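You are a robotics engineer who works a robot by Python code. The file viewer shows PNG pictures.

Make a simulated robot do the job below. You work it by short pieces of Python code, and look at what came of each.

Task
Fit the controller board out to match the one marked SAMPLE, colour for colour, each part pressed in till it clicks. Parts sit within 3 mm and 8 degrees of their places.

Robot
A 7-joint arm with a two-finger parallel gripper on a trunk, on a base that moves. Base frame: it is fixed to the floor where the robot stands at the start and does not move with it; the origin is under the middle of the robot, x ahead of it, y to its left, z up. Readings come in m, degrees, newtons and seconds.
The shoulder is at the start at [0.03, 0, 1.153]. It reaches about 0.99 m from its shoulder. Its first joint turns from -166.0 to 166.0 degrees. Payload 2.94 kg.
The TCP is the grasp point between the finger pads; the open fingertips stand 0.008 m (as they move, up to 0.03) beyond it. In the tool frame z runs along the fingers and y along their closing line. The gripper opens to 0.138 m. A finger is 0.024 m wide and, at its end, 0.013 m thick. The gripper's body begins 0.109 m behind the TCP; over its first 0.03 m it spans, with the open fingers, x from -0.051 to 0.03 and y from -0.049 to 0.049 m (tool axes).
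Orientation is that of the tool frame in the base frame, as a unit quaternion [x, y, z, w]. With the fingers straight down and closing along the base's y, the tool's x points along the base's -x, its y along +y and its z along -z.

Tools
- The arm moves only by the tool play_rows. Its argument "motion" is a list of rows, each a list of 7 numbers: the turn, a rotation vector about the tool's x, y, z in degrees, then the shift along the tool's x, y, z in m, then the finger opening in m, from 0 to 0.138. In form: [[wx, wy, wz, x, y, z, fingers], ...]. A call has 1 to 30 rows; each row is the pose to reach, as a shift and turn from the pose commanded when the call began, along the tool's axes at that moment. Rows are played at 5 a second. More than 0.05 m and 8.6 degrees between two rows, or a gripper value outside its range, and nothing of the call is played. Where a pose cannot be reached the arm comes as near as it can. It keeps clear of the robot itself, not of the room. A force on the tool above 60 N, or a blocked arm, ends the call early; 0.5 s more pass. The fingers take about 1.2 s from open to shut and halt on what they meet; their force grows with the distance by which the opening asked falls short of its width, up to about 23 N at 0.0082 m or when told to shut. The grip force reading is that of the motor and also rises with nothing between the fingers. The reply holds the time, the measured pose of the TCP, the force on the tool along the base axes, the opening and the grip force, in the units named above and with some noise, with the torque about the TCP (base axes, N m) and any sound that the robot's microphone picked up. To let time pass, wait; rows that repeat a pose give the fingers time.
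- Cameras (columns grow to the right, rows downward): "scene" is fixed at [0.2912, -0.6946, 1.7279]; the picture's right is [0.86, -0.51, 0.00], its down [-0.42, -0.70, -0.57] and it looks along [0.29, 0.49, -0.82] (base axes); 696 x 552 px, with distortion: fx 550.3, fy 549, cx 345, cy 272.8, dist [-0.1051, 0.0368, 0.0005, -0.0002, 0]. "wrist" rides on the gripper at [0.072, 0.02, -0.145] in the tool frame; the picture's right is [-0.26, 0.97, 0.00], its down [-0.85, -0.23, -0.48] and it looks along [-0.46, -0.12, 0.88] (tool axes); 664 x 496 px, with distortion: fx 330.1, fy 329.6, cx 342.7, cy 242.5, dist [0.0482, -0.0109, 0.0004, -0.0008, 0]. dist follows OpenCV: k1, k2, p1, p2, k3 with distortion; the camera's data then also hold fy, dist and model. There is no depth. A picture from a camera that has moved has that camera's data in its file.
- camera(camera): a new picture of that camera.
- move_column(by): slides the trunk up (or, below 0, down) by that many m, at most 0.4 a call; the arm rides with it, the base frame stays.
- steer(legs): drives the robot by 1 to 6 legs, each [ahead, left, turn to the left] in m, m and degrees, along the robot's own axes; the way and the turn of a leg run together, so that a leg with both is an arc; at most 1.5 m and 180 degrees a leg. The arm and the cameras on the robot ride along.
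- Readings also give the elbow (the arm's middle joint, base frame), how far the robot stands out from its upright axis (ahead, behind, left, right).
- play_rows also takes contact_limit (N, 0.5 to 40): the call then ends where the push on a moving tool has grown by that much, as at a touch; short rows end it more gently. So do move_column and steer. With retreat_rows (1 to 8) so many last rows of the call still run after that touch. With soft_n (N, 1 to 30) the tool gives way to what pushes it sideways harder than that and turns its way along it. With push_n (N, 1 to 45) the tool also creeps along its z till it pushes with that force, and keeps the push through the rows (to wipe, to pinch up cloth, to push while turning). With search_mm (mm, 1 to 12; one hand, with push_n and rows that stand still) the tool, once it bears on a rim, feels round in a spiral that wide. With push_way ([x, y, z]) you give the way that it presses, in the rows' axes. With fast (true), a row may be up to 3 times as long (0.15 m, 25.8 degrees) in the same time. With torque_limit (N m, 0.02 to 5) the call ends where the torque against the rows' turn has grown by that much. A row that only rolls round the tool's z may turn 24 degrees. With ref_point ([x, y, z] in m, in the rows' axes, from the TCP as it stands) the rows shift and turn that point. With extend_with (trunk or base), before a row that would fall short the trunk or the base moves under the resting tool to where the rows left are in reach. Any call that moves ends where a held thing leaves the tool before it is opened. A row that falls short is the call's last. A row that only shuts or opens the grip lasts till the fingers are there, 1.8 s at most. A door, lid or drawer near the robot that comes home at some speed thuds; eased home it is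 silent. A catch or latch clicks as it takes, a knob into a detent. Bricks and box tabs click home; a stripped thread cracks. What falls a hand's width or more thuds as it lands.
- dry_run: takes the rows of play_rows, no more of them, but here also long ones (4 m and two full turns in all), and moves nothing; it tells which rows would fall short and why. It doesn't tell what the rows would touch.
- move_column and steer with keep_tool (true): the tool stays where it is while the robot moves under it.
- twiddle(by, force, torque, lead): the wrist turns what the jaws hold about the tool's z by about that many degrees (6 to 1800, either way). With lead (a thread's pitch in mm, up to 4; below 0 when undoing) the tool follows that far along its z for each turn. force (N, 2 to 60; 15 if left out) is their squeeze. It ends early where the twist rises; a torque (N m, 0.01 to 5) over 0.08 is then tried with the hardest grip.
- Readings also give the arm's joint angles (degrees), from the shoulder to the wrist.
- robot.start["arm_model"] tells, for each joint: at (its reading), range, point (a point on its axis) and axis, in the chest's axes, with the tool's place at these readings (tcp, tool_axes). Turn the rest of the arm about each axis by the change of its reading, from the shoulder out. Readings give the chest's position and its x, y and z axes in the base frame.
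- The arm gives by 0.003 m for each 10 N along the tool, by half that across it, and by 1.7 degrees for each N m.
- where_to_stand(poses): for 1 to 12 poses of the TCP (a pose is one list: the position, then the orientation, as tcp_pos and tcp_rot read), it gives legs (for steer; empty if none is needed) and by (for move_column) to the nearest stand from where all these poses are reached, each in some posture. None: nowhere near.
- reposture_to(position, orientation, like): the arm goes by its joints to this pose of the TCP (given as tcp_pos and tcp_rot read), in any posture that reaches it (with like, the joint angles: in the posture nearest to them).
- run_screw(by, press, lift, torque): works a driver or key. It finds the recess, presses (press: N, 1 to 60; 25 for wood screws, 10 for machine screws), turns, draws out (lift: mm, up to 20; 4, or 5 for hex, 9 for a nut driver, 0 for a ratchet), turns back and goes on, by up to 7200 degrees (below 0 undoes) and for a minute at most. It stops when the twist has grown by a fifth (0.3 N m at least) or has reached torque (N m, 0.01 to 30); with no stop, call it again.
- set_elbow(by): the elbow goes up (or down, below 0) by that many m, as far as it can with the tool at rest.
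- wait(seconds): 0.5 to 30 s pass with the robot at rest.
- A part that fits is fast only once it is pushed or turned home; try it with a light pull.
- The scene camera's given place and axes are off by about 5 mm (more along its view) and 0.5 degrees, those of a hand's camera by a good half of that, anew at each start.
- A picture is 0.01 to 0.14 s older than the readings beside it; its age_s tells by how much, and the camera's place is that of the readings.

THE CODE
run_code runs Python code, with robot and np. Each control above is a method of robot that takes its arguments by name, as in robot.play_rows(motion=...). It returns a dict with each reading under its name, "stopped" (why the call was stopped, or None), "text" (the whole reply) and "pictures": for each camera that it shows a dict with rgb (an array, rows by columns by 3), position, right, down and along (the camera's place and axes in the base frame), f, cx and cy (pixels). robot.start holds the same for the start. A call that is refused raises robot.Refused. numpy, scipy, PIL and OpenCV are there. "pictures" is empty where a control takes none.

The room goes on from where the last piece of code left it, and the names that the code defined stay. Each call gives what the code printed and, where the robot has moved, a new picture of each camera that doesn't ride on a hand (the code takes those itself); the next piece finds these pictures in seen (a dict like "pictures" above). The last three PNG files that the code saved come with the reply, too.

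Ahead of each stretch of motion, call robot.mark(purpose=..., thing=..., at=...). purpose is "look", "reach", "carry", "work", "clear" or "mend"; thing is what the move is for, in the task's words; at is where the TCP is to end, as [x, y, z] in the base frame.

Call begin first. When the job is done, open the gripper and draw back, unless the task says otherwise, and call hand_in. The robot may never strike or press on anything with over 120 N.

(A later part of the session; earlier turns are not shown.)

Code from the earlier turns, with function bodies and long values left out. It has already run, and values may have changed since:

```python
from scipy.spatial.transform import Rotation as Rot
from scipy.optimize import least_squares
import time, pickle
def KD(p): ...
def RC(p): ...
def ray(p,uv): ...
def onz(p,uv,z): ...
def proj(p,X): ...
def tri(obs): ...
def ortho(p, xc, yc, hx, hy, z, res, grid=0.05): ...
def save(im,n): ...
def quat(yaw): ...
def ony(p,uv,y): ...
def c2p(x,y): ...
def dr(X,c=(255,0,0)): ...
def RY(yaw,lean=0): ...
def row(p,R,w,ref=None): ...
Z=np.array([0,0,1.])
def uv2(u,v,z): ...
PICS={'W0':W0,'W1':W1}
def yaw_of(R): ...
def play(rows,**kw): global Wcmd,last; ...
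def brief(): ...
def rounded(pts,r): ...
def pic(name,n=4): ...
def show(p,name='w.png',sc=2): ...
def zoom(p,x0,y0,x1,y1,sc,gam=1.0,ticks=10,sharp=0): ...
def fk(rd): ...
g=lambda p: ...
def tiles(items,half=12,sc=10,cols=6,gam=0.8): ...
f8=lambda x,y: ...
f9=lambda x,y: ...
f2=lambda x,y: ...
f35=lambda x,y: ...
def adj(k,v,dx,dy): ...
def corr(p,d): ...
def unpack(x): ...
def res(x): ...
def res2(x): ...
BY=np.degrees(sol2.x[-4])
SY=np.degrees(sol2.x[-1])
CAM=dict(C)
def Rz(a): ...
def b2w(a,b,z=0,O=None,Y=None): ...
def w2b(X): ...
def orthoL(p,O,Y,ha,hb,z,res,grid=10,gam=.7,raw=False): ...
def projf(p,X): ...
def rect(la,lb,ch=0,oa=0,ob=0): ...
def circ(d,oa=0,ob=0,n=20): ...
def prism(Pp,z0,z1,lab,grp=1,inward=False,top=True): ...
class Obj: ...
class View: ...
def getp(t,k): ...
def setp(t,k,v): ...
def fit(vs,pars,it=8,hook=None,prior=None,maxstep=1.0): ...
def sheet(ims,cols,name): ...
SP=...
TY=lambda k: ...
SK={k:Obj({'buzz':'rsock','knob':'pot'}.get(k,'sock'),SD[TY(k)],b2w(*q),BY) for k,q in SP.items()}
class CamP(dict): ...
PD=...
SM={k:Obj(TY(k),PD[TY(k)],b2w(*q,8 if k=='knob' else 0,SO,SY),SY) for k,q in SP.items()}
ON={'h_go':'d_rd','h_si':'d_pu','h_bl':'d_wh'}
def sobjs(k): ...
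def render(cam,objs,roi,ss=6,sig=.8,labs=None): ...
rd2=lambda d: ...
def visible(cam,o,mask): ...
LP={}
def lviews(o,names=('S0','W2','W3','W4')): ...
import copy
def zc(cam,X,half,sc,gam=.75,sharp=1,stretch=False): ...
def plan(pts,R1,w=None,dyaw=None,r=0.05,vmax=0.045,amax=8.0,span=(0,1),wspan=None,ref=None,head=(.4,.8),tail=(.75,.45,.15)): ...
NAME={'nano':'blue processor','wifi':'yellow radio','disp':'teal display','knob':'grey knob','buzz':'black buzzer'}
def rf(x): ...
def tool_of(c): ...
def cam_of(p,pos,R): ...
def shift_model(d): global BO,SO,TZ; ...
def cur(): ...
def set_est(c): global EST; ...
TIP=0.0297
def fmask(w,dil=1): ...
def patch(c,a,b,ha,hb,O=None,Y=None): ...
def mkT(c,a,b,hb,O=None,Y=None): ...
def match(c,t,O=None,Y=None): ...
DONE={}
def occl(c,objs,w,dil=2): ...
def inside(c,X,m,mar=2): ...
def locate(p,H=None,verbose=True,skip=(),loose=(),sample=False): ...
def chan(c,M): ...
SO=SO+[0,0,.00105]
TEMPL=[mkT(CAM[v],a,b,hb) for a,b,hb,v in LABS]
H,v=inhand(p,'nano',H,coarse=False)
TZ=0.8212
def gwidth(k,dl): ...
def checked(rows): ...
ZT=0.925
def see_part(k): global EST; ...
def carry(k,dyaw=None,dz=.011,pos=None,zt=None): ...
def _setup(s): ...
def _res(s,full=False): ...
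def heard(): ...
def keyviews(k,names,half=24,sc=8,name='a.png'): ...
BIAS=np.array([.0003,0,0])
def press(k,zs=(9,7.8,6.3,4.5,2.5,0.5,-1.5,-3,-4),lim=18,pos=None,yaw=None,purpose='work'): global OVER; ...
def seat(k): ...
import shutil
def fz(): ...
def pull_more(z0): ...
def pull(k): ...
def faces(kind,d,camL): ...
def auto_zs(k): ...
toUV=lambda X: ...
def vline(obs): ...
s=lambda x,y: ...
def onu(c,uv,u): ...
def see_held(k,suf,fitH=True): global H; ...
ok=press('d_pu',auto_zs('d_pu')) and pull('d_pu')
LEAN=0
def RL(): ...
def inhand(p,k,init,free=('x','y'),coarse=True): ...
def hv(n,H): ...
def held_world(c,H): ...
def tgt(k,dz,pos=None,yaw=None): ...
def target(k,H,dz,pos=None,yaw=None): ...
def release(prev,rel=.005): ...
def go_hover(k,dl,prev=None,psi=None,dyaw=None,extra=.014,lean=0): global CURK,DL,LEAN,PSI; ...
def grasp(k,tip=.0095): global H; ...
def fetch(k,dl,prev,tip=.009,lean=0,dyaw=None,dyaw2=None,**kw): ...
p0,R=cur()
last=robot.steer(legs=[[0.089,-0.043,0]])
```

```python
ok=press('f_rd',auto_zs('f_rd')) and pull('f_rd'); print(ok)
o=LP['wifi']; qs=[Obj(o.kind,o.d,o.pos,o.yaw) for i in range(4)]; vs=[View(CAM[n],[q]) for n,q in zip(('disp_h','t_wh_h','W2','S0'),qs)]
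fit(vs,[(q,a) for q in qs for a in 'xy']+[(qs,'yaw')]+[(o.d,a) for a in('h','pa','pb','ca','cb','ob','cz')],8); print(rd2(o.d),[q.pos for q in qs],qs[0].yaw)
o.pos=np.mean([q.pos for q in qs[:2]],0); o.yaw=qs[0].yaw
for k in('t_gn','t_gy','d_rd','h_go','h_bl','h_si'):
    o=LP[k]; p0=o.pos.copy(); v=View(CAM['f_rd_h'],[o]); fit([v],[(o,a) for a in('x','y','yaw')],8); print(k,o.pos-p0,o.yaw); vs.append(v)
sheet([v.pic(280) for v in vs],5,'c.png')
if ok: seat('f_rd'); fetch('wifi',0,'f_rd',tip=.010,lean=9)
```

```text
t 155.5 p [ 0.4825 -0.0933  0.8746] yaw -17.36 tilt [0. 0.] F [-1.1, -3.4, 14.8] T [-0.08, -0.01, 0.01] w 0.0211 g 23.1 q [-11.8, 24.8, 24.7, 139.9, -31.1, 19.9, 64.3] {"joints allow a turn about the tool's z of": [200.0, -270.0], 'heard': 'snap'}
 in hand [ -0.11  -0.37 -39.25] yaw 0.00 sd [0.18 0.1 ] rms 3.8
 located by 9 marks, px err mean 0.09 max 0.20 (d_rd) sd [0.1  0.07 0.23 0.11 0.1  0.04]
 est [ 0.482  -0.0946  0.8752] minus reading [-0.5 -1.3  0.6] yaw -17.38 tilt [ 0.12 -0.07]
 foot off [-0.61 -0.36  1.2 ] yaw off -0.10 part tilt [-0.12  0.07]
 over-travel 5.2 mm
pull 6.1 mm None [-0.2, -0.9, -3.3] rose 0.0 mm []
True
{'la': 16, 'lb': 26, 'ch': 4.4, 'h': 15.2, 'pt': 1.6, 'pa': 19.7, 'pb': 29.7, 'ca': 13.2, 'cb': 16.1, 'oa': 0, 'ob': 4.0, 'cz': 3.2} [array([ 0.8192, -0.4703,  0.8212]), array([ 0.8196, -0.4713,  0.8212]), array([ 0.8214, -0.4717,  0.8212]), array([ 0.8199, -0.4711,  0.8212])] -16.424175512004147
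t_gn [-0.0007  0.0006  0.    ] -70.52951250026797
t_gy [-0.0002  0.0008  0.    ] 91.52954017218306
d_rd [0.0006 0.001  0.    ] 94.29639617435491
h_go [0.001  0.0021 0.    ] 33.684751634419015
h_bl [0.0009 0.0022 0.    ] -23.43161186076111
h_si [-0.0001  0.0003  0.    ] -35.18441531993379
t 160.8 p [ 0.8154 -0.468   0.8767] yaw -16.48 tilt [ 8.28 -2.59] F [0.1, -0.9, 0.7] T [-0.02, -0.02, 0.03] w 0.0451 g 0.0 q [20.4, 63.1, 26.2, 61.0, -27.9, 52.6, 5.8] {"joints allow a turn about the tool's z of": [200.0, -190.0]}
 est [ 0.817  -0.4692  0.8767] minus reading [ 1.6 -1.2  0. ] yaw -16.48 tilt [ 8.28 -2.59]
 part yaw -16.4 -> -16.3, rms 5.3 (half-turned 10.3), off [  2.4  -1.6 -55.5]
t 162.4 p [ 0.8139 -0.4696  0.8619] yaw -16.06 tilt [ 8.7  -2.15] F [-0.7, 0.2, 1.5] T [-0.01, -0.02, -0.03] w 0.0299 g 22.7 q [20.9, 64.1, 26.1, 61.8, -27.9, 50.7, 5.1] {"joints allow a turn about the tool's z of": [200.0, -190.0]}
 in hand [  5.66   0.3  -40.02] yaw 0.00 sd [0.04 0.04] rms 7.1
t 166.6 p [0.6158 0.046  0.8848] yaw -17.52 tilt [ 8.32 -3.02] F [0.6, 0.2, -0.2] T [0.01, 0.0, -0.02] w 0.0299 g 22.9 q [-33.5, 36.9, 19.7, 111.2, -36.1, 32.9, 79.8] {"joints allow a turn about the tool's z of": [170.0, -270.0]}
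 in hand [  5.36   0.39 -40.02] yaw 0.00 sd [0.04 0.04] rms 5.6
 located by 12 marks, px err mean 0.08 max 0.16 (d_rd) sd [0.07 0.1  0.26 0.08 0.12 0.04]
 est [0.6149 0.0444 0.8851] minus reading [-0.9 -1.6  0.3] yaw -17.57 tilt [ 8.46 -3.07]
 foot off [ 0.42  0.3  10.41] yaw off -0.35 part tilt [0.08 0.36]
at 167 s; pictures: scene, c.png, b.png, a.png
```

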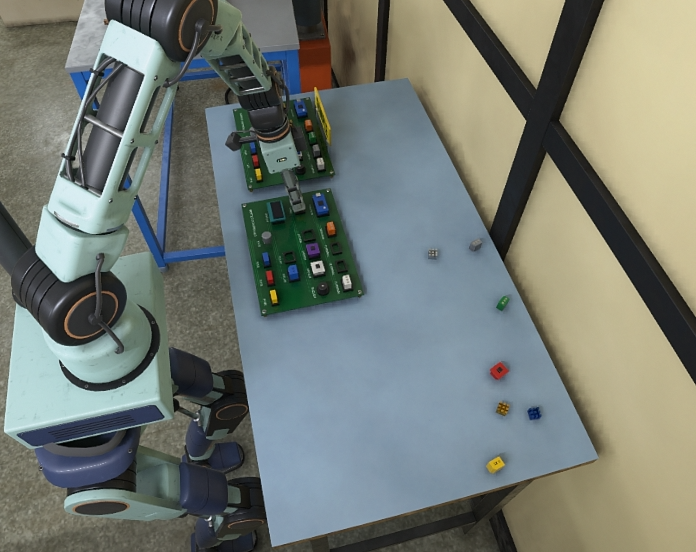

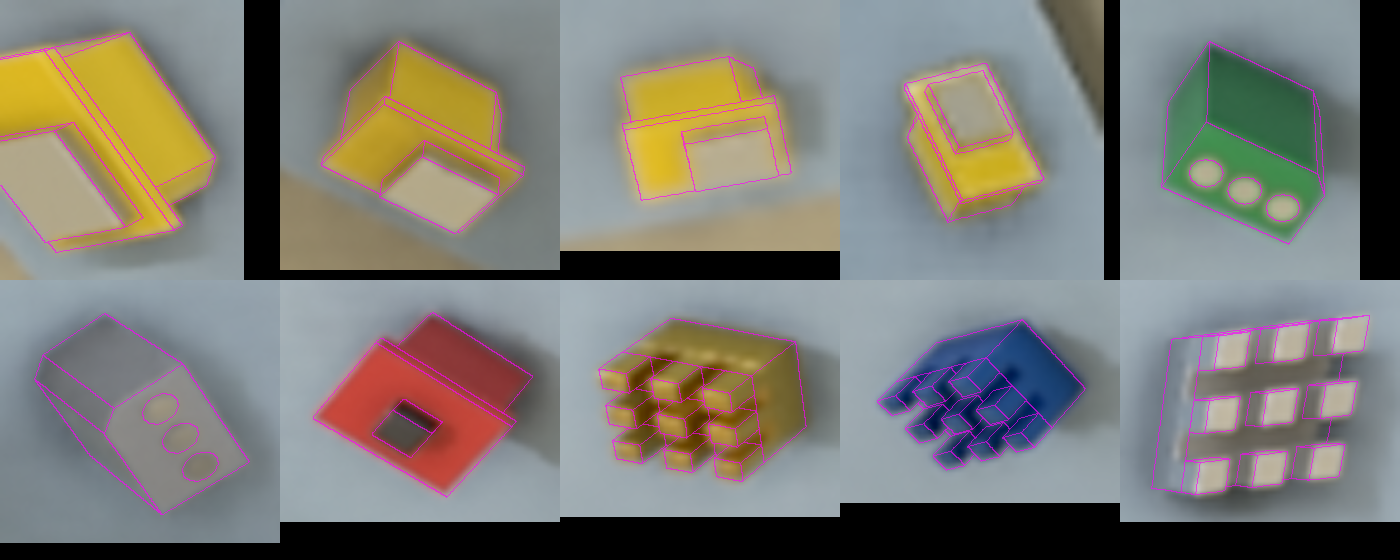

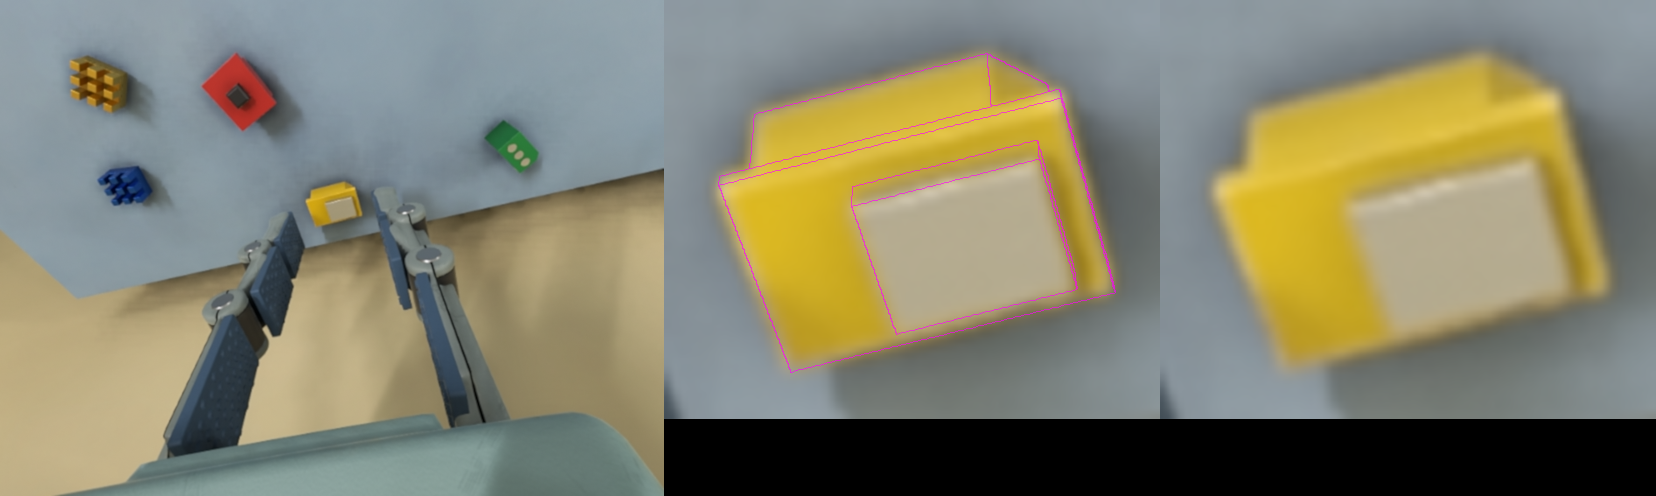

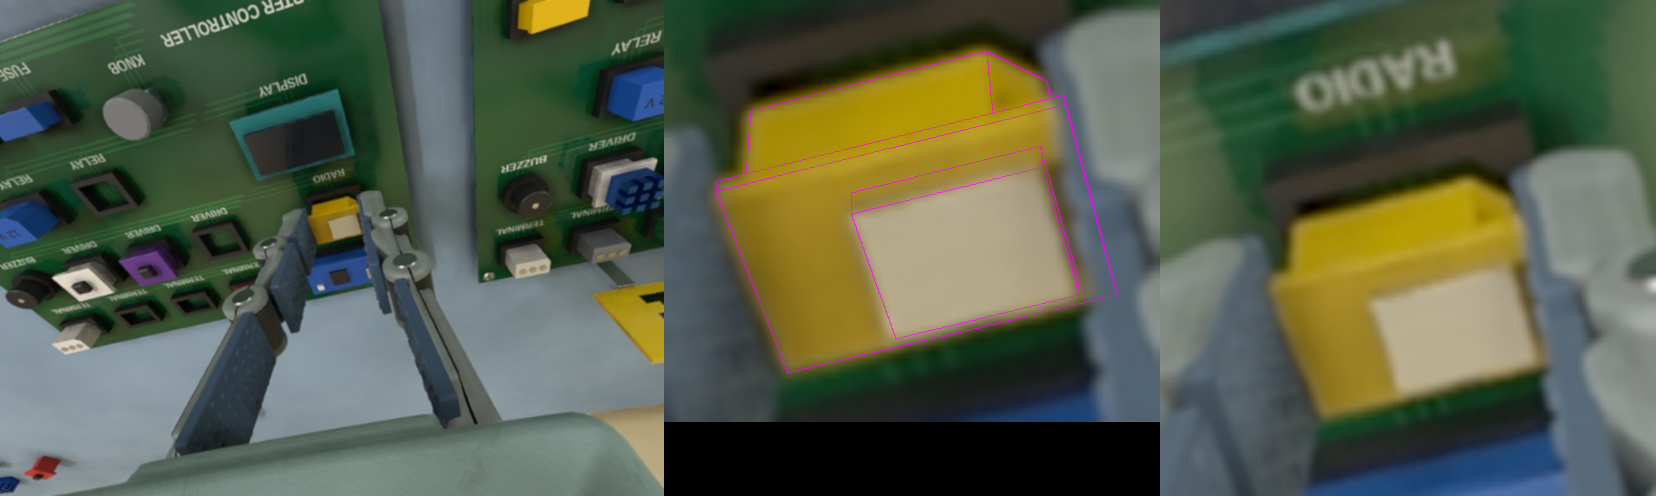

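```python
H.pos[1]=.0001; PD['wifi']['h']=15.9
ok=press('wifi',auto_zs('wifi')) and pull('wifi'); print(ok)
if ok: seat('wifi'); fetch('t_gn',90,'wifi',tip=.0105,lean=9)
```

```text
t 168.8 p [0.6139 0.0454 0.877 ] yaw -16.87 tilt [ 8.67 -2.32] F [-3.0, 0.0, 15.5] T [0.01, 0.11, 0.02] w 0.0299 g 23.2 q [-33.9, 37.7, 18.9, 111.7, -36.8, 31.1, 80.1] {"joints allow a turn about the tool's z of": [170.0, -280.0], 'heard': 'snap'}
 in hand [  4.89   0.42 -40.02] yaw 0.00 sd [0.04 0.04] rms 6.1
 located by 12 marks, px err mean 0.07 max 0.16 (d_rd) sd [0.06 0.09 0.24 0.08 0.11 0.04]
 est [0.6139 0.0445 0.877 ] minus reading [-0.  -0.9 -0. ] yaw -17.17 tilt [ 8.75 -2.46]
 foot off [-0.99  0.61  2.28] yaw off 0.15 part tilt [-0.18 -0.19]
 over-travel 6.3 mm
pull 6.9 mm None [-0.3, 1.1, 0.7] rose 0.0 mm []
pull +1.2 mm None [2.7, -1.1, -3.4] rose 0.0 mm []
True
t 174.2 p [ 0.837  -0.3687  0.886 ] yaw 19.16 tilt [8.41 3.04] F [0.3, 0.6, 0.1] T [-0.03, 0.01, 0.01] w 0.0259 g 0.0 q [19.2, 63.8, 37.0, 63.8, -33.6, 54.9, -20.1] {"joints allow a turn about the tool's z of": [230.0, -160.0]}
 est [ 0.8371 -0.3685  0.886 ] minus reading [0.1 0.2 0. ] yaw 19.16 tilt [8.41 3.04]
 part yaw -70.5 -> -71.0, rms 2.2 (half-turned 5.7), off [  5.4   0.7 -64.8]
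t 175.9 p [ 0.8385 -0.3698  0.8616] yaw 19.06 tilt [8.54 2.94] F [-0.4, -0.8, 0.3] T [0.0, 0.01, 0.04] w 0.0134 g 23.2 q [18.6, 66.1, 36.0, 63.1, -34.1, 53.1, -20.2] {"joints allow a turn about the tool's z of": [230.0, -160.0]}
 in hand [  4.18  -0.14 -40.12] yaw -90.00 sd [0.05 0.06] rms 2.6
t 179.1 p [ 0.6311 -0.0971  0.8857] yaw 72.77 tilt [2.24 8.32] F [-0.7, -0.5, 0.0] T [0.02, 0.0, -0.02] w 0.0134 g 22.7 q [15.4, 44.2, 48.7, 115.9, -42.9, 35.8, -30.5] {"joints allow a turn about the tool's z of": [290.0, -160.0]}
 in hand [  4.17  -0.08 -40.12] yaw -90.00 sd [0.05 0.06] rms 4.3
 located by 5 marks, px err mean 0.12 max 0.19 (r_ye) sd [0.09 0.17 0.4  0.18 0.17 0.08]
 est [ 0.631  -0.0965  0.8858] minus reading [-0.1  0.6  0.1] yaw 72.55 tilt [2.31 8.39]
 foot off [ 0.14  0.44 10.93] yaw off -0.12 part tilt [0.37 0.17]
at 179 s; pictures: scene, b.png, a.png
```

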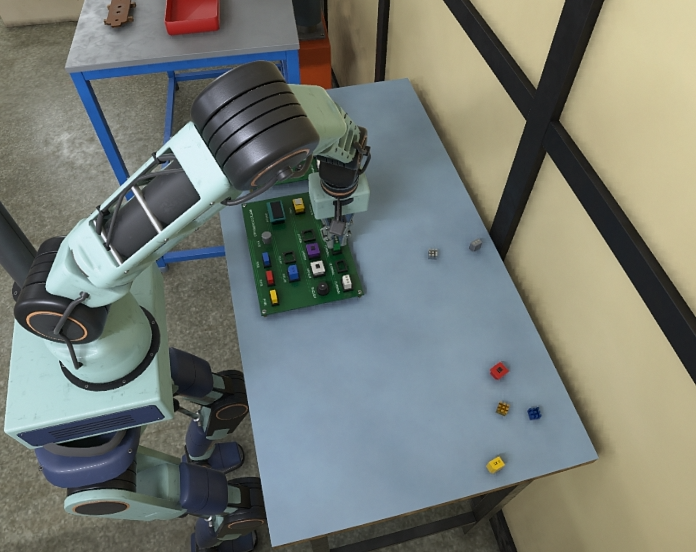

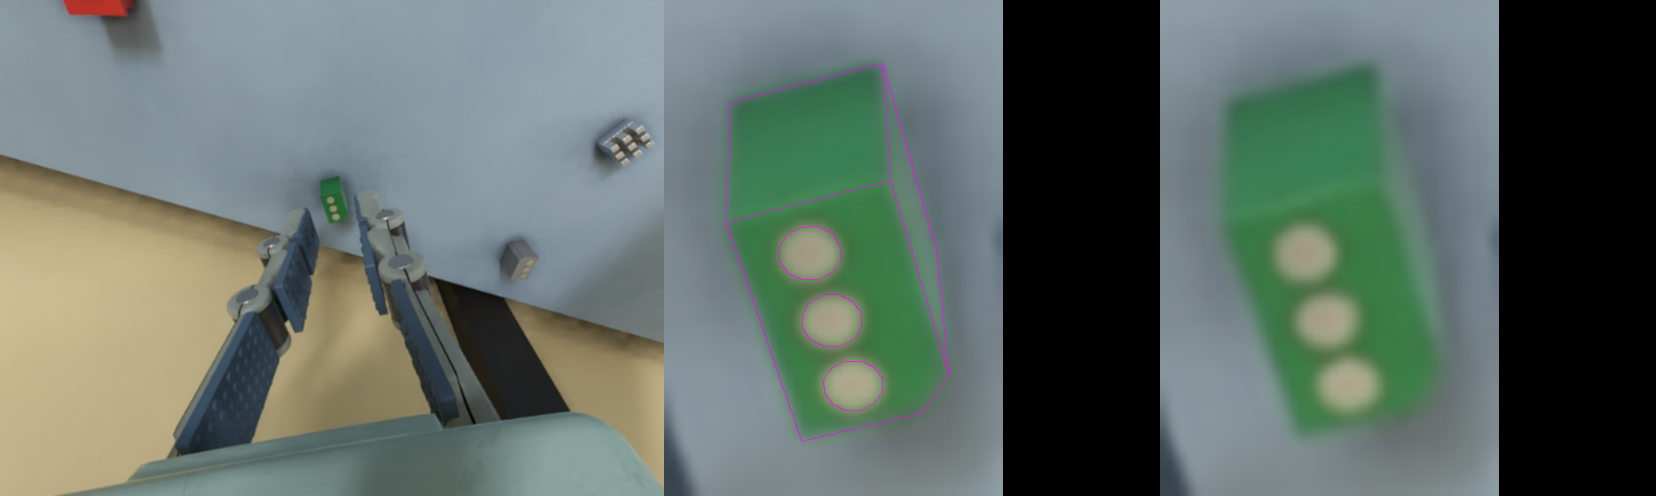

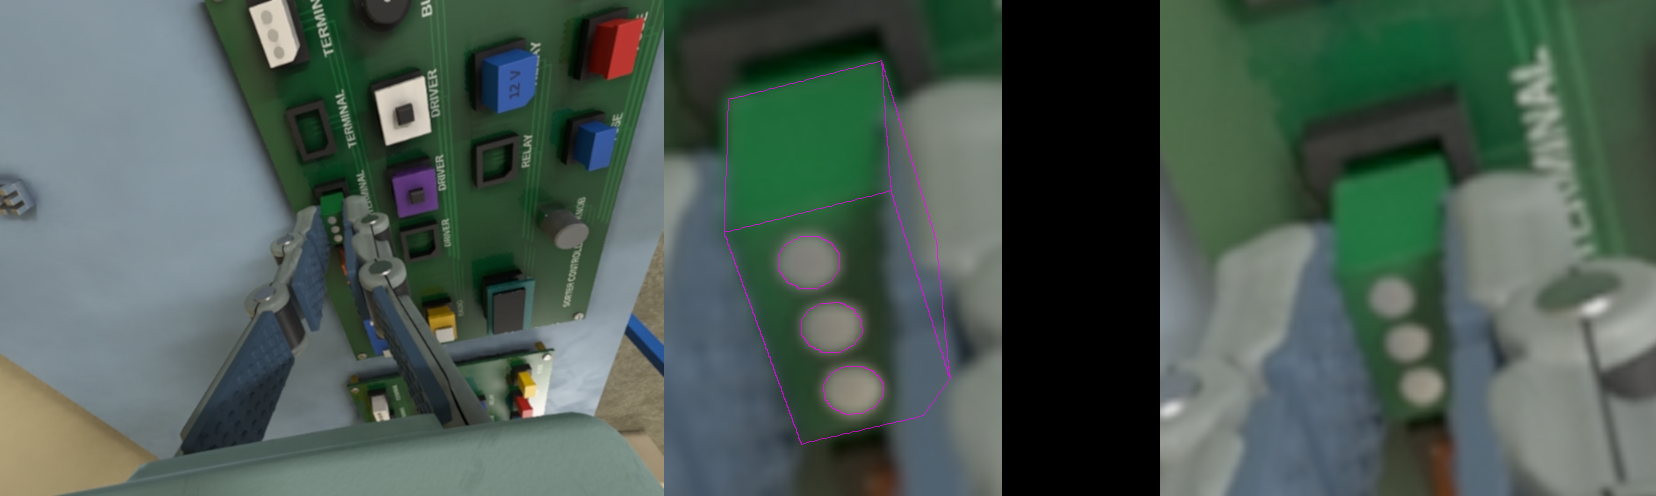

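```python
ok=press('t_gn',auto_zs('t_gn')) and pull('t_gn'); print(ok)
if ok: seat('t_gn'); fetch('r_ye',0,'t_gn',tip=.011)
```

```text
t 181.4 p [ 0.6308 -0.0973  0.8753] yaw 72.91 tilt [3.2  8.75] F [1.1, -0.1, 13.1] T [0.01, 0.01, 0.0] w 0.0134 g 23.0 q [14.4, 44.7, 46.9, 116.8, -44.6, 33.0, -29.4] {"joints allow a turn about the tool's z of": [290.0, -160.0], 'heard': 'snap'}
 in hand [  4.25  -0.1  -40.12] yaw -90.00 sd [0.05 0.06] rms 4.2
 located by 5 marks, px err mean 0.12 max 0.23 (r_ye) sd [0.08 0.18 0.37 0.17 0.17 0.08]
 est [ 0.6303 -0.0967  0.8751] minus reading [-0.5  0.6 -0.2] yaw 72.71 tilt [3.27 8.76]
 foot off [0.12 0.63 0.35] yaw off -0.10 part tilt [-0.6  -0.21]
 over-travel 4.3 mm
pull 5.3 mm None [4.1, 3.1, -0.6] rose 0.0 mm []
pull +0.7 mm None [4.7, 3.3, -3.2] rose 0.0 mm []
True
t 187.3 p [ 0.631  -0.6037  0.8911] yaw 86.11 tilt [-0.33 -0.15] F [0.5, 0.2, 0.6] T [-0.01, -0.02, -0.02] w 0.0321 g 0.1 q [52.6, 62.7, 48.5, 74.0, -48.0, 64.2, -102.4] {"joints allow a turn about the tool's z of": [330.0, -80.0]}
 est [ 0.6318 -0.6031  0.8911] minus reading [0.8 0.6 0. ] yaw 86.11 tilt [-0.33 -0.15]
 part yaw 86.0 -> 87.0, rms 3.4 (half-turned 6.3), off [ -0.9   0.5 -69.9]
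t 189.1 p [ 0.6309 -0.6033  0.8621] yaw 86.92 tilt [ 0.07 -0.41] F [-0.2, 0.5, -0.6] T [0.0, -0.01, -0.02] w 0.0199 g 22.9 q [52.3, 64.7, 47.0, 74.8, -49.4, 60.8, -102.3] {"joints allow a turn about the tool's z of": [330.0, -70.0]}
 in hand [  0.68  -0.2  -40.8 ] yaw 0.00 sd [0.11 0.09] rms 3.9
t 193.4 p [ 0.5362 -0.0636  0.8883] yaw -17.02 tilt [0.03 0.23] F [-0.2, -0.3, -1.2] T [0.0, -0.04, 0.0] w 0.0199 g 23.2 q [-9.6, 28.8, 30.2, 128.9, -29.7, 28.7, 63.2] {"joints allow a turn about the tool's z of": [190.0, -270.0]}
 in hand [  0.57  -0.13 -40.8 ] yaw 0.00 sd [0.06 0.07] rms 6.4
 located by 9 marks, px err mean 0.05 max 0.08 (-52,92) sd [0.07 0.08 0.17 0.13 0.14 0.04]
 est [ 0.5364 -0.0641  0.8892] minus reading [ 0.2 -0.5  0.9] yaw -17.10 tilt [0.04 0.27]
 foot off [-3.17 -0.62 13.69] yaw off 0.18 part tilt [-0.04 -0.27]
at 193 s; pictures: scene, b.png, a.png
```

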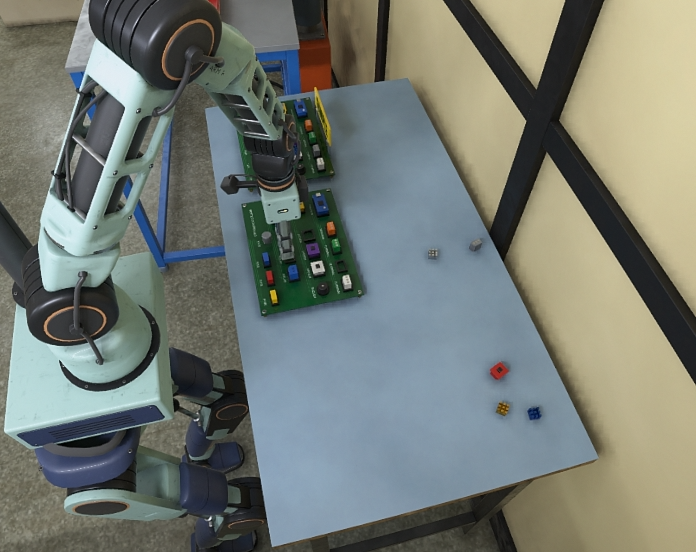

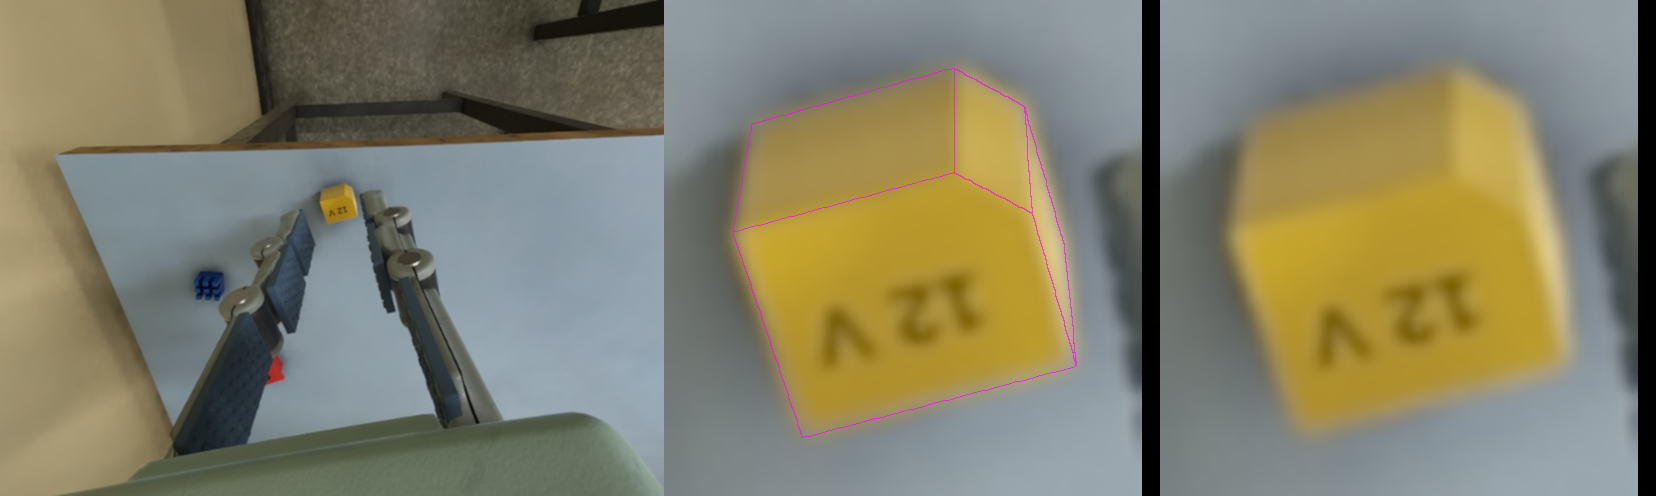

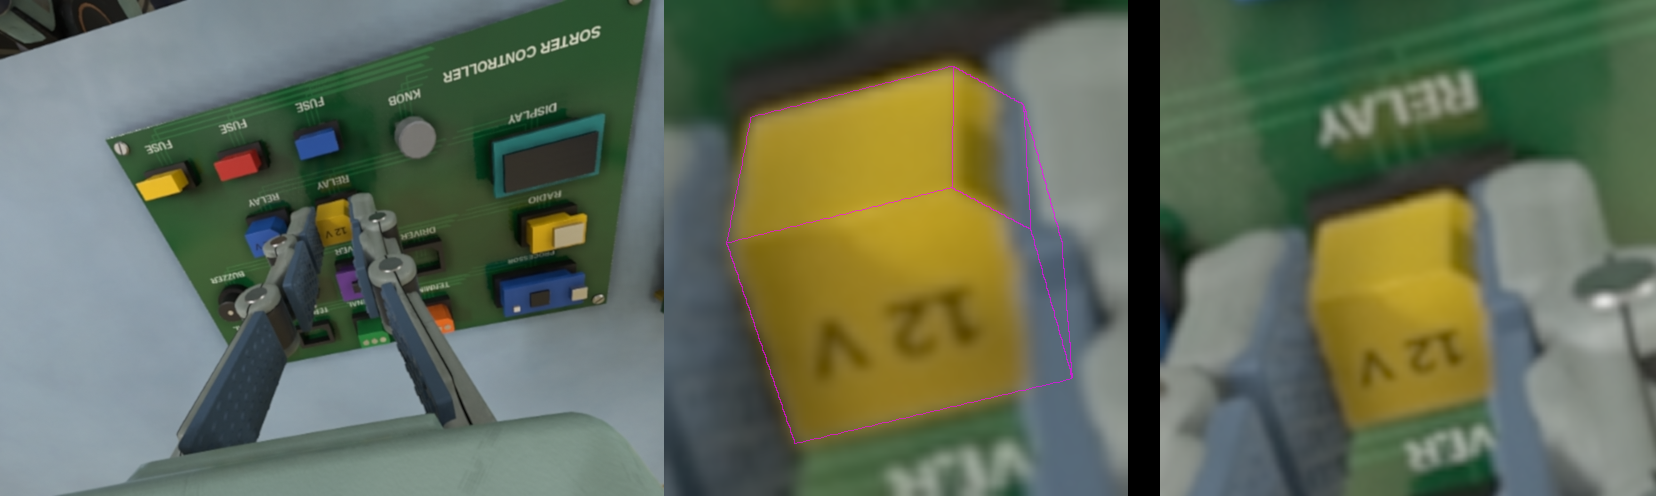

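```python
ok=press('r_ye',auto_zs('r_ye')) and pull('r_ye'); print(ok)
if ok: seat('r_ye')
ORDER=list(DONE)
def verts(o): return o.pos+np.vstack([np.vstack(f[0]) for f in faces(o.kind,o.d,Z)])@o.M().T/1000
def stack(k): return [SK[k],DONE[k]]
def seated_views(k):
    vs=[]
    for j in ORDER[ORDER.index(k)+1:]:
        n=j+'_s'; c=CAM[n]; others=[DONE[q] for q in ORDER[:ORDER.index(j)+1] if q!=k]
        m=occl(c,others,PICS[n]['w'])
        if inside(c,verts(DONE[k]),m)>.85: vs.append(View(c,stack(k),m))
    return vs
t=time.time()
for k in ORDER[:-1]:
    vs=seated_views(k); o=DONE[k]
    if len(vs)>=2: x,sd=fit(vs,[(o,a) for a in 'xyz']+([] if k in('knob','buzz') else [(o,'yaw')]),5)
    elif vs: x,sd=fit(vs,[(o,'z'),(o,'yaw')],5)
    print(k,len(vs),np.round(w2b(o.pos)-[*SP[k],0],2),round(o.yaw-BY,1),'top %.1f'%(w2b(o.pos)[2]+o.d['h']))
print(time.time()-t)
```

```text
t 195.7 p [ 0.54   -0.0643  0.8769] yaw -17.02 tilt [0.15 0.21] F [-2.8, -0.4, 14.1] T [0.01, 0.03, 0.05] w 0.0199 g 23.2 q [-11.6, 31.0, 27.9, 128.1, -31.4, 27.4, 64.6] {"joints allow a turn about the tool's z of": [190.0, -270.0], 'heard': 'snap'}
 in hand [  0.38  -0.02 -40.8 ] yaw 0.00 sd [0.08 0.07] rms 6.6
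 located by 9 marks, px err mean 0.05 max 0.10 (-88,-118) sd [0.05 0.06 0.16 0.12 0.14 0.03]
 est [ 0.5396 -0.0644  0.8764] minus reading [-0.4 -0.1 -0.5] yaw -17.20 tilt [0.09 0.11]
 foot off [-0.14  0.01  0.93] yaw off 0.08 part tilt [-0.09 -0.11]
 over-travel 4.9 mm
pull 5.9 mm None [-3.2, 2.6, -3.6] rose 0.0 mm []
True
nano 5 [-0.03 -0.02  1.31] 0.4 top 17.3
t_or 7 [-0.05 -0.05  1.19] 0.6 top 21.4
d_wh 4 [0.03 0.01 1.28] 1.1 top 17.2
buzz 2 [ 0.05 -0.13  0.99] 0.0 top 16.8
disp 4 [0.13 0.15 1.48] 0.1 top 17.3
knob 8 [0.07 0.02 9.26] 0.0 top 25.3
r_bl 2 [0.02 0.05 1.52] 0.5 top 24.2
f_bl 4 [-0.09  0.02  0.79] 0.0 top 20.1
f_ye 1 [-0.    0.    0.95] -0.1 top 20.2
t_wh 3 [0.02 0.08 1.  ] 0.4 top 21.2
d_pu 2 [-0.04 -0.06  1.17] -0.6 top 17.0
f_rd 2 [-0.08 -0.    0.91] -0.2 top 20.2
wifi 1 [-0.   -0.    1.18] 0.3 top 17.1
t_gn 0 [ 0.  -0.   0.9] 0.0 top 21.1
33.06290149688721
at 196 s; pictures: scene, a.png
```

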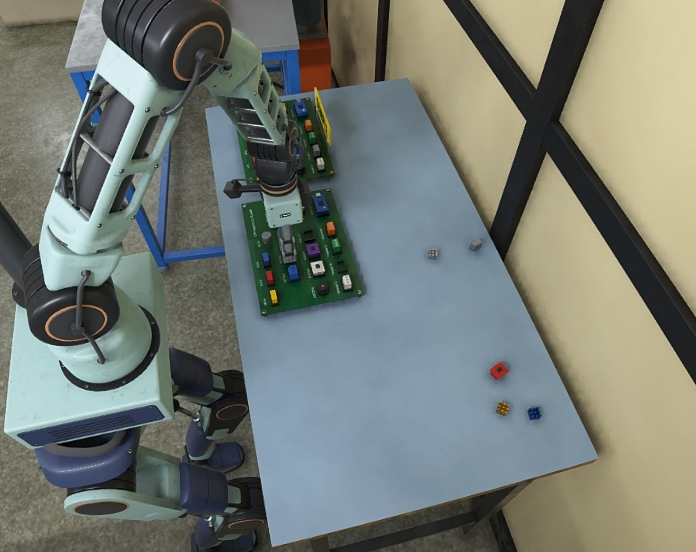

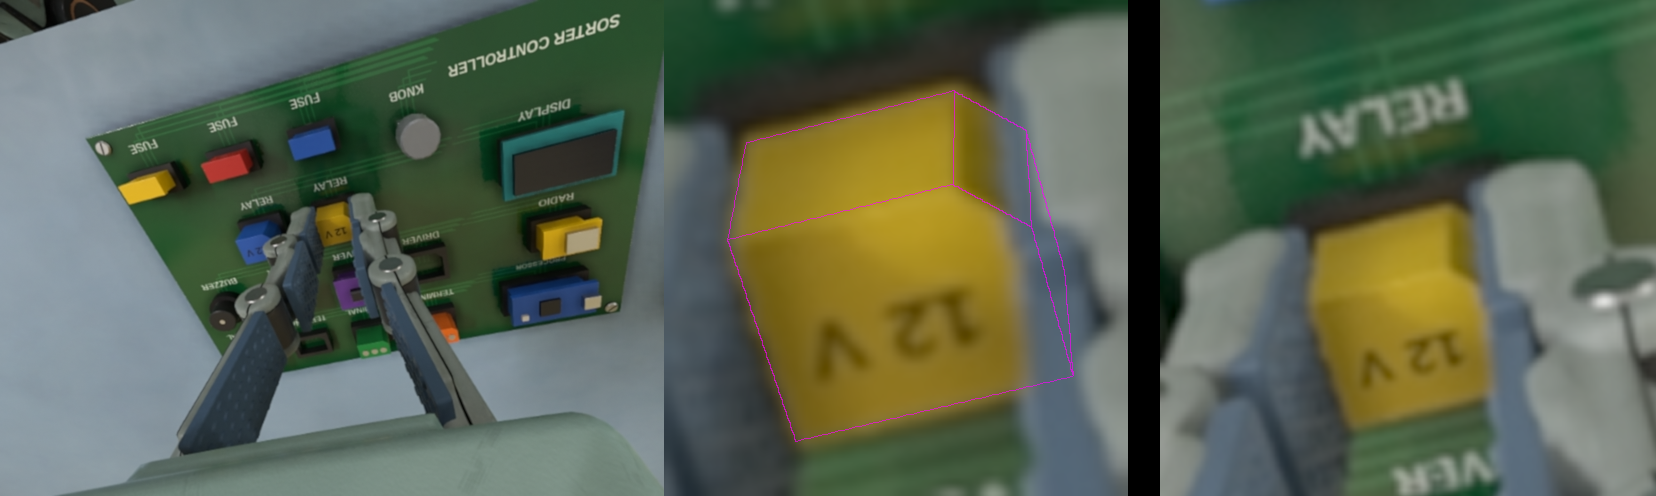

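```python
def seat(k):
    o=Obj(TY(k),PD[TY(k)],SK[k].pos+[0,0,.0012],BY); o.zlo=4.8; DONE[k]=o
seat('r_ye'); seat('t_gn')
TEMPL.append(mkT(CAM['nano_s2'],-83,105,16)); TEMPL.append(mkT(CAM['t_or_p'],44,92,14))
def locate(p,H=None,verbose=True,skip=(),loose=(),sample=False):
    c=cam_of(p,p['tcp'],Rot.from_quat(p['rot'])); cp=CamP(c,p['tcp']-[0,0,.04])
    for it in range(3):
        hl=[held_world(c,H)] if H else []; m=occl(c,list(DONE.values())+hl,p['w']); Xs=[];uvs=[];sg=[];nm=[]
        for t in TEMPL:
            a,b,hb,_=t
            if inside(c,np.array([b2w(a+i,b+j) for i in(-3,3) for j in np.linspace(-hb+1,hb-1,5)]),m)<1: continue
            s,da,db=match(c,t)
            if s>.88: Xs.append(b2w(a,b)); uvs.append(projf(c,b2w(a+da,b+db))); sg.append(.25); nm.append('%d,%d'%(a,b))
        if it>0 or len(Xs)<1:
          for k,o in SK.items():
            if k in skip: continue
            os_=[o]+([DONE[k]] if k in DONE else []); mk=occl(c,[q for j,q in DONE.items() if j!=k]+hl,p['w'])
            if inside(c,verts(os_[-1]),mk)<.85 or any(ON.get(j)==k for j in DONE): continue
            qs=[copy.copy(x) for x in os_]
            for q in qs: q.pos=q.pos.copy()
            qs=qs[::-1]
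            if it==0: fit([View(c,qs[::-1],mk,sig=2.5,band=6,pad=12)],[(qs,'x'),(qs,'y')],5)
            fit([View(c,qs[::-1],mk)],[(qs,'x'),(qs,'y')],3); hz=Z*os_[-1].d['h']*.0008
            Xs.append(os_[-1].pos+hz); uvs.append(projf(c,qs[0].pos+hz)); sg.append(.45 if k in DONE else .35); nm.append(k)
        Xs=np.array(Xs); uvs=np.array(uvs); sg=np.array(sg)
        def r(x):
            for k,v in zip(list(cp),x): cp[k]=v
            cp.apply(); return np.r_[((projf(c,Xs)-uvs)/sg[:,None]).ravel(),x/[1.5,1.5,.4,.35,.35,.35]]
        s=least_squares(r,list(cp.values()),loss='soft_l1',f_scale=1.5); r(s.x)
    sd=np.sqrt(np.diag(np.linalg.inv(s.jac.T@s.jac)))*[1,1,2,.57,.57,.57]; e=np.linalg.norm(projf(c,Xs)-uvs,axis=1)
    if verbose: print(' located by',len(Xs),'marks, px err mean %.2f max %.2f (%s)'%(e.mean(),e.max(),nm[e.argmax()]),'sd',np.round(sd,2))
    return c
fetch('d_rd',-90,'r_ye',tip=.009)
```

```text
t 201.0 p [ 0.7409 -0.4758  0.8822] yaw 3.78 tilt [-0.1  -0.35] F [0.7, 0.3, 0.1] T [-0.01, 0.0, -0.04] w 0.037 g 0.0 q [27.7, 59.5, 31.6, 69.4, -32.0, 59.3, -13.5] {"joints allow a turn about the tool's z of": [230.0, -170.0]}
 est [ 0.7424 -0.4761  0.8822] minus reading [ 1.5 -0.3 -0. ] yaw 3.78 tilt [-0.1  -0.35]
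 part yaw 94.3 -> 94.1, rms 4.6 (half-turned 4.9), off [  0.6   1.2 -61. ]
t 202.8 p [ 0.7427 -0.4762  0.8597] yaw 4.13 tilt [-0.01  0.23] F [-0.4, 0.6, 1.2] T [-0.02, 0.03, 0.01] w 0.0227 g 23.1 q [27.4, 61.8, 31.0, 68.7, -32.2, 57.8, -14.1] {"joints allow a turn about the tool's z of": [230.0, -170.0]}
 in hand [ -0.14  -0.06 -38.6 ] yaw 90.00 sd [0.05 0.06] rms 5.7
t 206.9 p [ 0.5983 -0.0358  0.8841] yaw -107.25 tilt [0.18 0.14] F [0.1, -0.4, -0.4] T [-0.01, -0.02, -0.05] w 0.0227 g 23.1 q [-28.8, 33.1, 10.0, 115.6, -10.1, 31.9, 136.1] {"joints allow a turn about the tool's z of": [100.0, -350.0]}
 in hand [ -0.45  -0.08 -38.6 ] yaw 90.00 sd [0.05 0.05] rms 7.8
 located by 7 marks, px err mean 0.29 max 0.69 (1,100) sd [0.12 0.07 0.34 0.16 0.16 0.05]
 est [ 0.5981 -0.0362  0.8838] minus reading [-0.2 -0.4 -0.3] yaw -107.44 tilt [0.08 0.15]
 foot off [-2.07 -1.18 10.44] yaw off -0.15 part tilt [-0.08 -0.15]
at 207 s; pictures: scene, b.png, a.png
```

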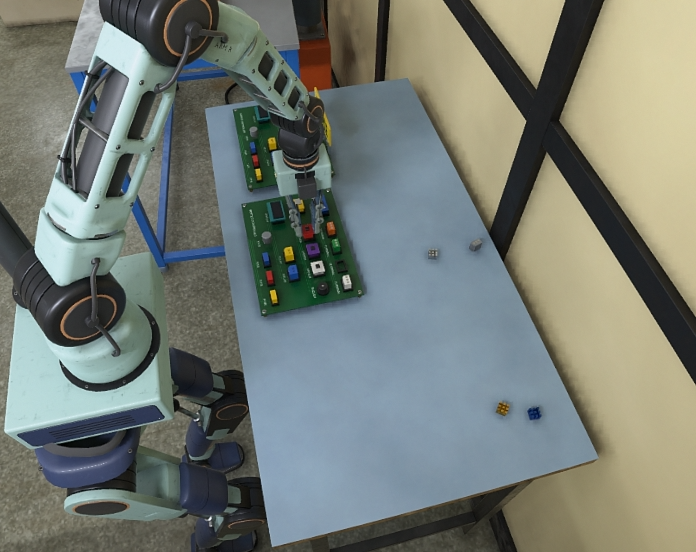

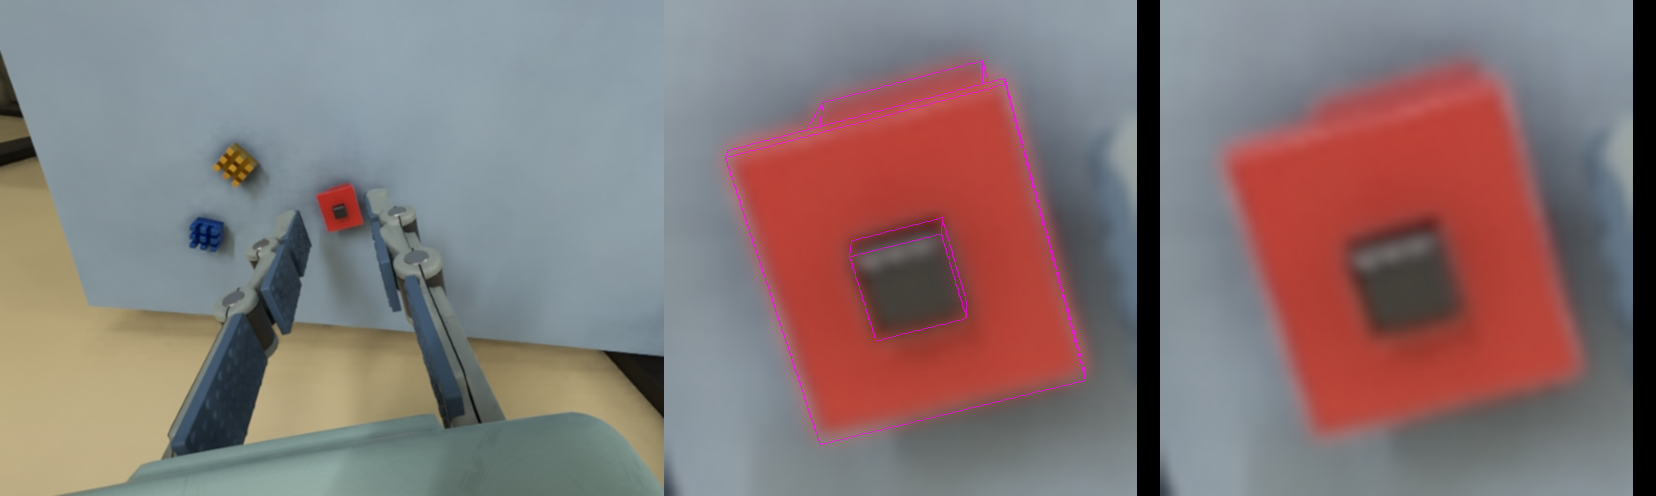

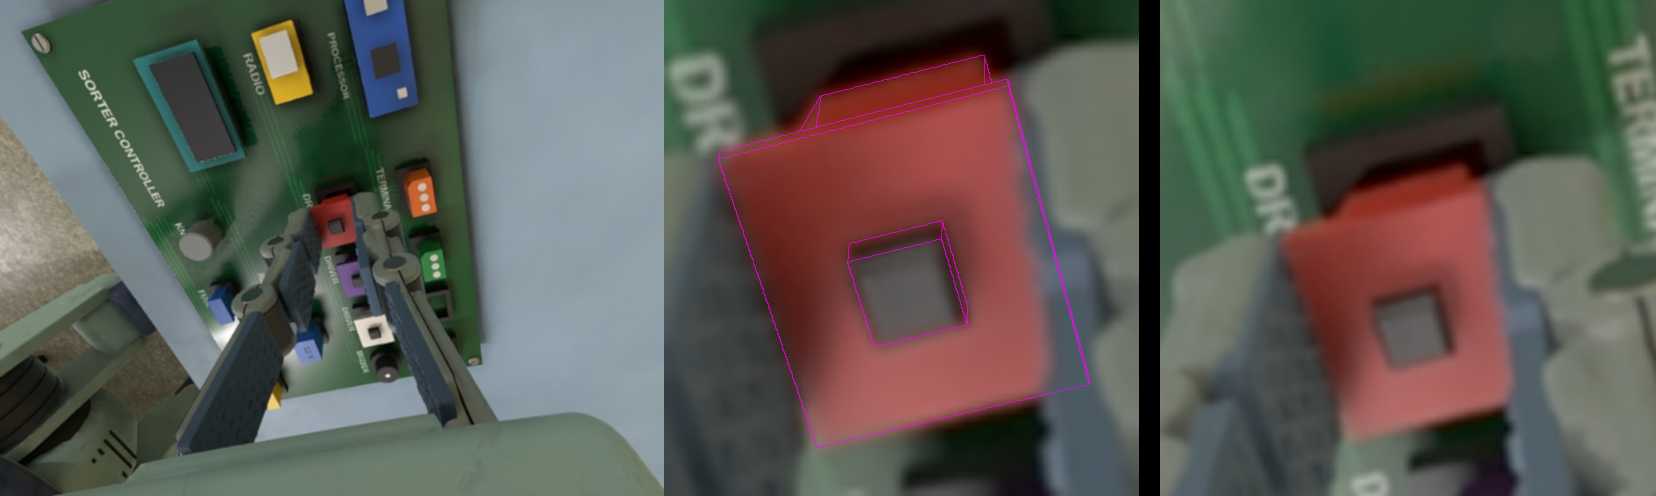

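```python
H.pos[:2]=[-.0002,-.0002]
ok=press('d_rd',auto_zs('d_rd')) and pull('d_rd'); print(ok)
if ok: seat('d_rd')
d=PD['sink']; its=[('h_si','t_or_h'),('h_si','nano_g'),('h_si','f_rd_h'),('h_si','d_wh_h'),('h_si','t_gn_h'),('h_go','wifi_h'),('h_go','d_rd_h'),('h_go','f_rd_h'),('h_bl','wifi_h'),('h_bl','d_rd_h')]
qs=[Obj('sink',d,LP[k].pos,LP[k].yaw) for k,n in its]; vs=[View(CAM[n],[q]) for (k,n),q in zip(its,qs)]
d['h0']=7.3
for rep in range(3):
    for v,q in zip(vs,qs): fit([v],[(q,a) for a in('x','y','yaw')],4)
    fit(vs,[(d,a) for a in d],2)
print(rd2(d)); [print(it,q.pos,round(q.yaw,1)) for it,q in zip(its,qs)]
ims=[v.pic(260) for v in vs]
for h,dk in ON.items():
    SM[dk].pos=b2w(*SP[dk],1.2,SO,SY); SM[dk].zlo=4.8; best=[]
    for z in(18,21,24):
        SM[h].pos=b2w(*SP[dk],z,SO,SY); SM[h].yaw=SY; vv=[View(CAM[n],sobjs(dk)) for n in ['W4']+(['wifi_s'] if h=='h_bl' else [])]; fit(vv,[(SM[h],'z'),(SM[h],'yaw')],6); best.append((round(vv[0].rms(),2),round((SM[h].pos-SO)[2]*1000,1),round(SM[h].yaw-SY,1)))
    print(h,best); SM[h].pos=b2w(*SP[dk],min(best)[1],SO,SY); SM[h].yaw=SY; ims+=[v.pic(260) for v in vv]
sheet(ims,5,'b.png')
```

```text
t 209.0 p [ 0.6012 -0.0346  0.8741] yaw -107.25 tilt [ 0.36 -0.3 ] F [-0.3, 0.1, 11.8] T [0.01, -0.1, -0.02] w 0.0232 g 22.9 q [-29.9, 34.6, 9.1, 114.9, -10.6, 31.0, 136.7] {"joints allow a turn about the tool's z of": [100.0, -350.0], 'heard': 'snap'}
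 in hand [ -0.49  -0.16 -38.6 ] yaw 90.00 sd [0.06 0.05] rms 7.9
 located by 7 marks, px err mean 0.29 max 0.72 (1,100) sd [0.12 0.07 0.33 0.16 0.16 0.05]
 est [ 0.6006 -0.0353  0.8747] minus reading [-0.6 -0.7  0.6] yaw -107.36 tilt [ 0.2  -0.23]
 foot off [0.09 0.33 1.34] yaw off -0.08 part tilt [-0.2   0.23]
 over-travel 5.3 mm
pull 5.9 mm None [2.1, 1.2, -3.4] rose 0.0 mm []
True
{'la': 16.9, 'h0': 7.2, 'h': 12.9, 'pw': 3.5}
('h_si', 't_or_h') [ 0.7984 -0.2003  0.8212] -35.1
('h_si', 'nano_g') [ 0.7983 -0.2003  0.8212] -36.1
('h_si', 'f_rd_h') [ 0.7981 -0.2     0.8212] -35.1
('h_si', 'd_wh_h') [ 0.7977 -0.2003  0.8212] -35.2
('h_si', 't_gn_h') [ 0.7975 -0.1991  0.8212] -34.9
('h_go', 'wifi_h') [ 0.7055 -0.532   0.8212] 33.7
('h_go', 'd_rd_h') [ 0.7059 -0.5316  0.8212] 34.0
('h_go', 'f_rd_h') [ 0.706  -0.5312  0.8212] 33.4
('h_bl', 'wifi_h') [ 0.7466 -0.5675  0.8212] -23.9
('h_bl', 'd_rd_h') [ 0.7471 -0.5673  0.8212] -24.1
h_go [(5.71, np.float64(18.6), np.float64(-0.0)), (5.71, np.float64(18.5), np.float64(-0.2)), (8.66, np.float64(25.1), np.float64(0.4))]
h_si [(5.76, np.float64(18.2), np.float64(-0.2)), (5.81, np.float64(18.4), np.float64(0.1)), (9.44, np.float64(24.3), np.float64(0.0))]
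h_bl [(7.59, np.float64(18.1), np.float64(0.1)), (7.58, np.float64(18.1), np.float64(0.3)), (7.59, np.float64(18.2), np.float64(-0.1))]
at 210 s; pictures: scene, a.png, b.png
```

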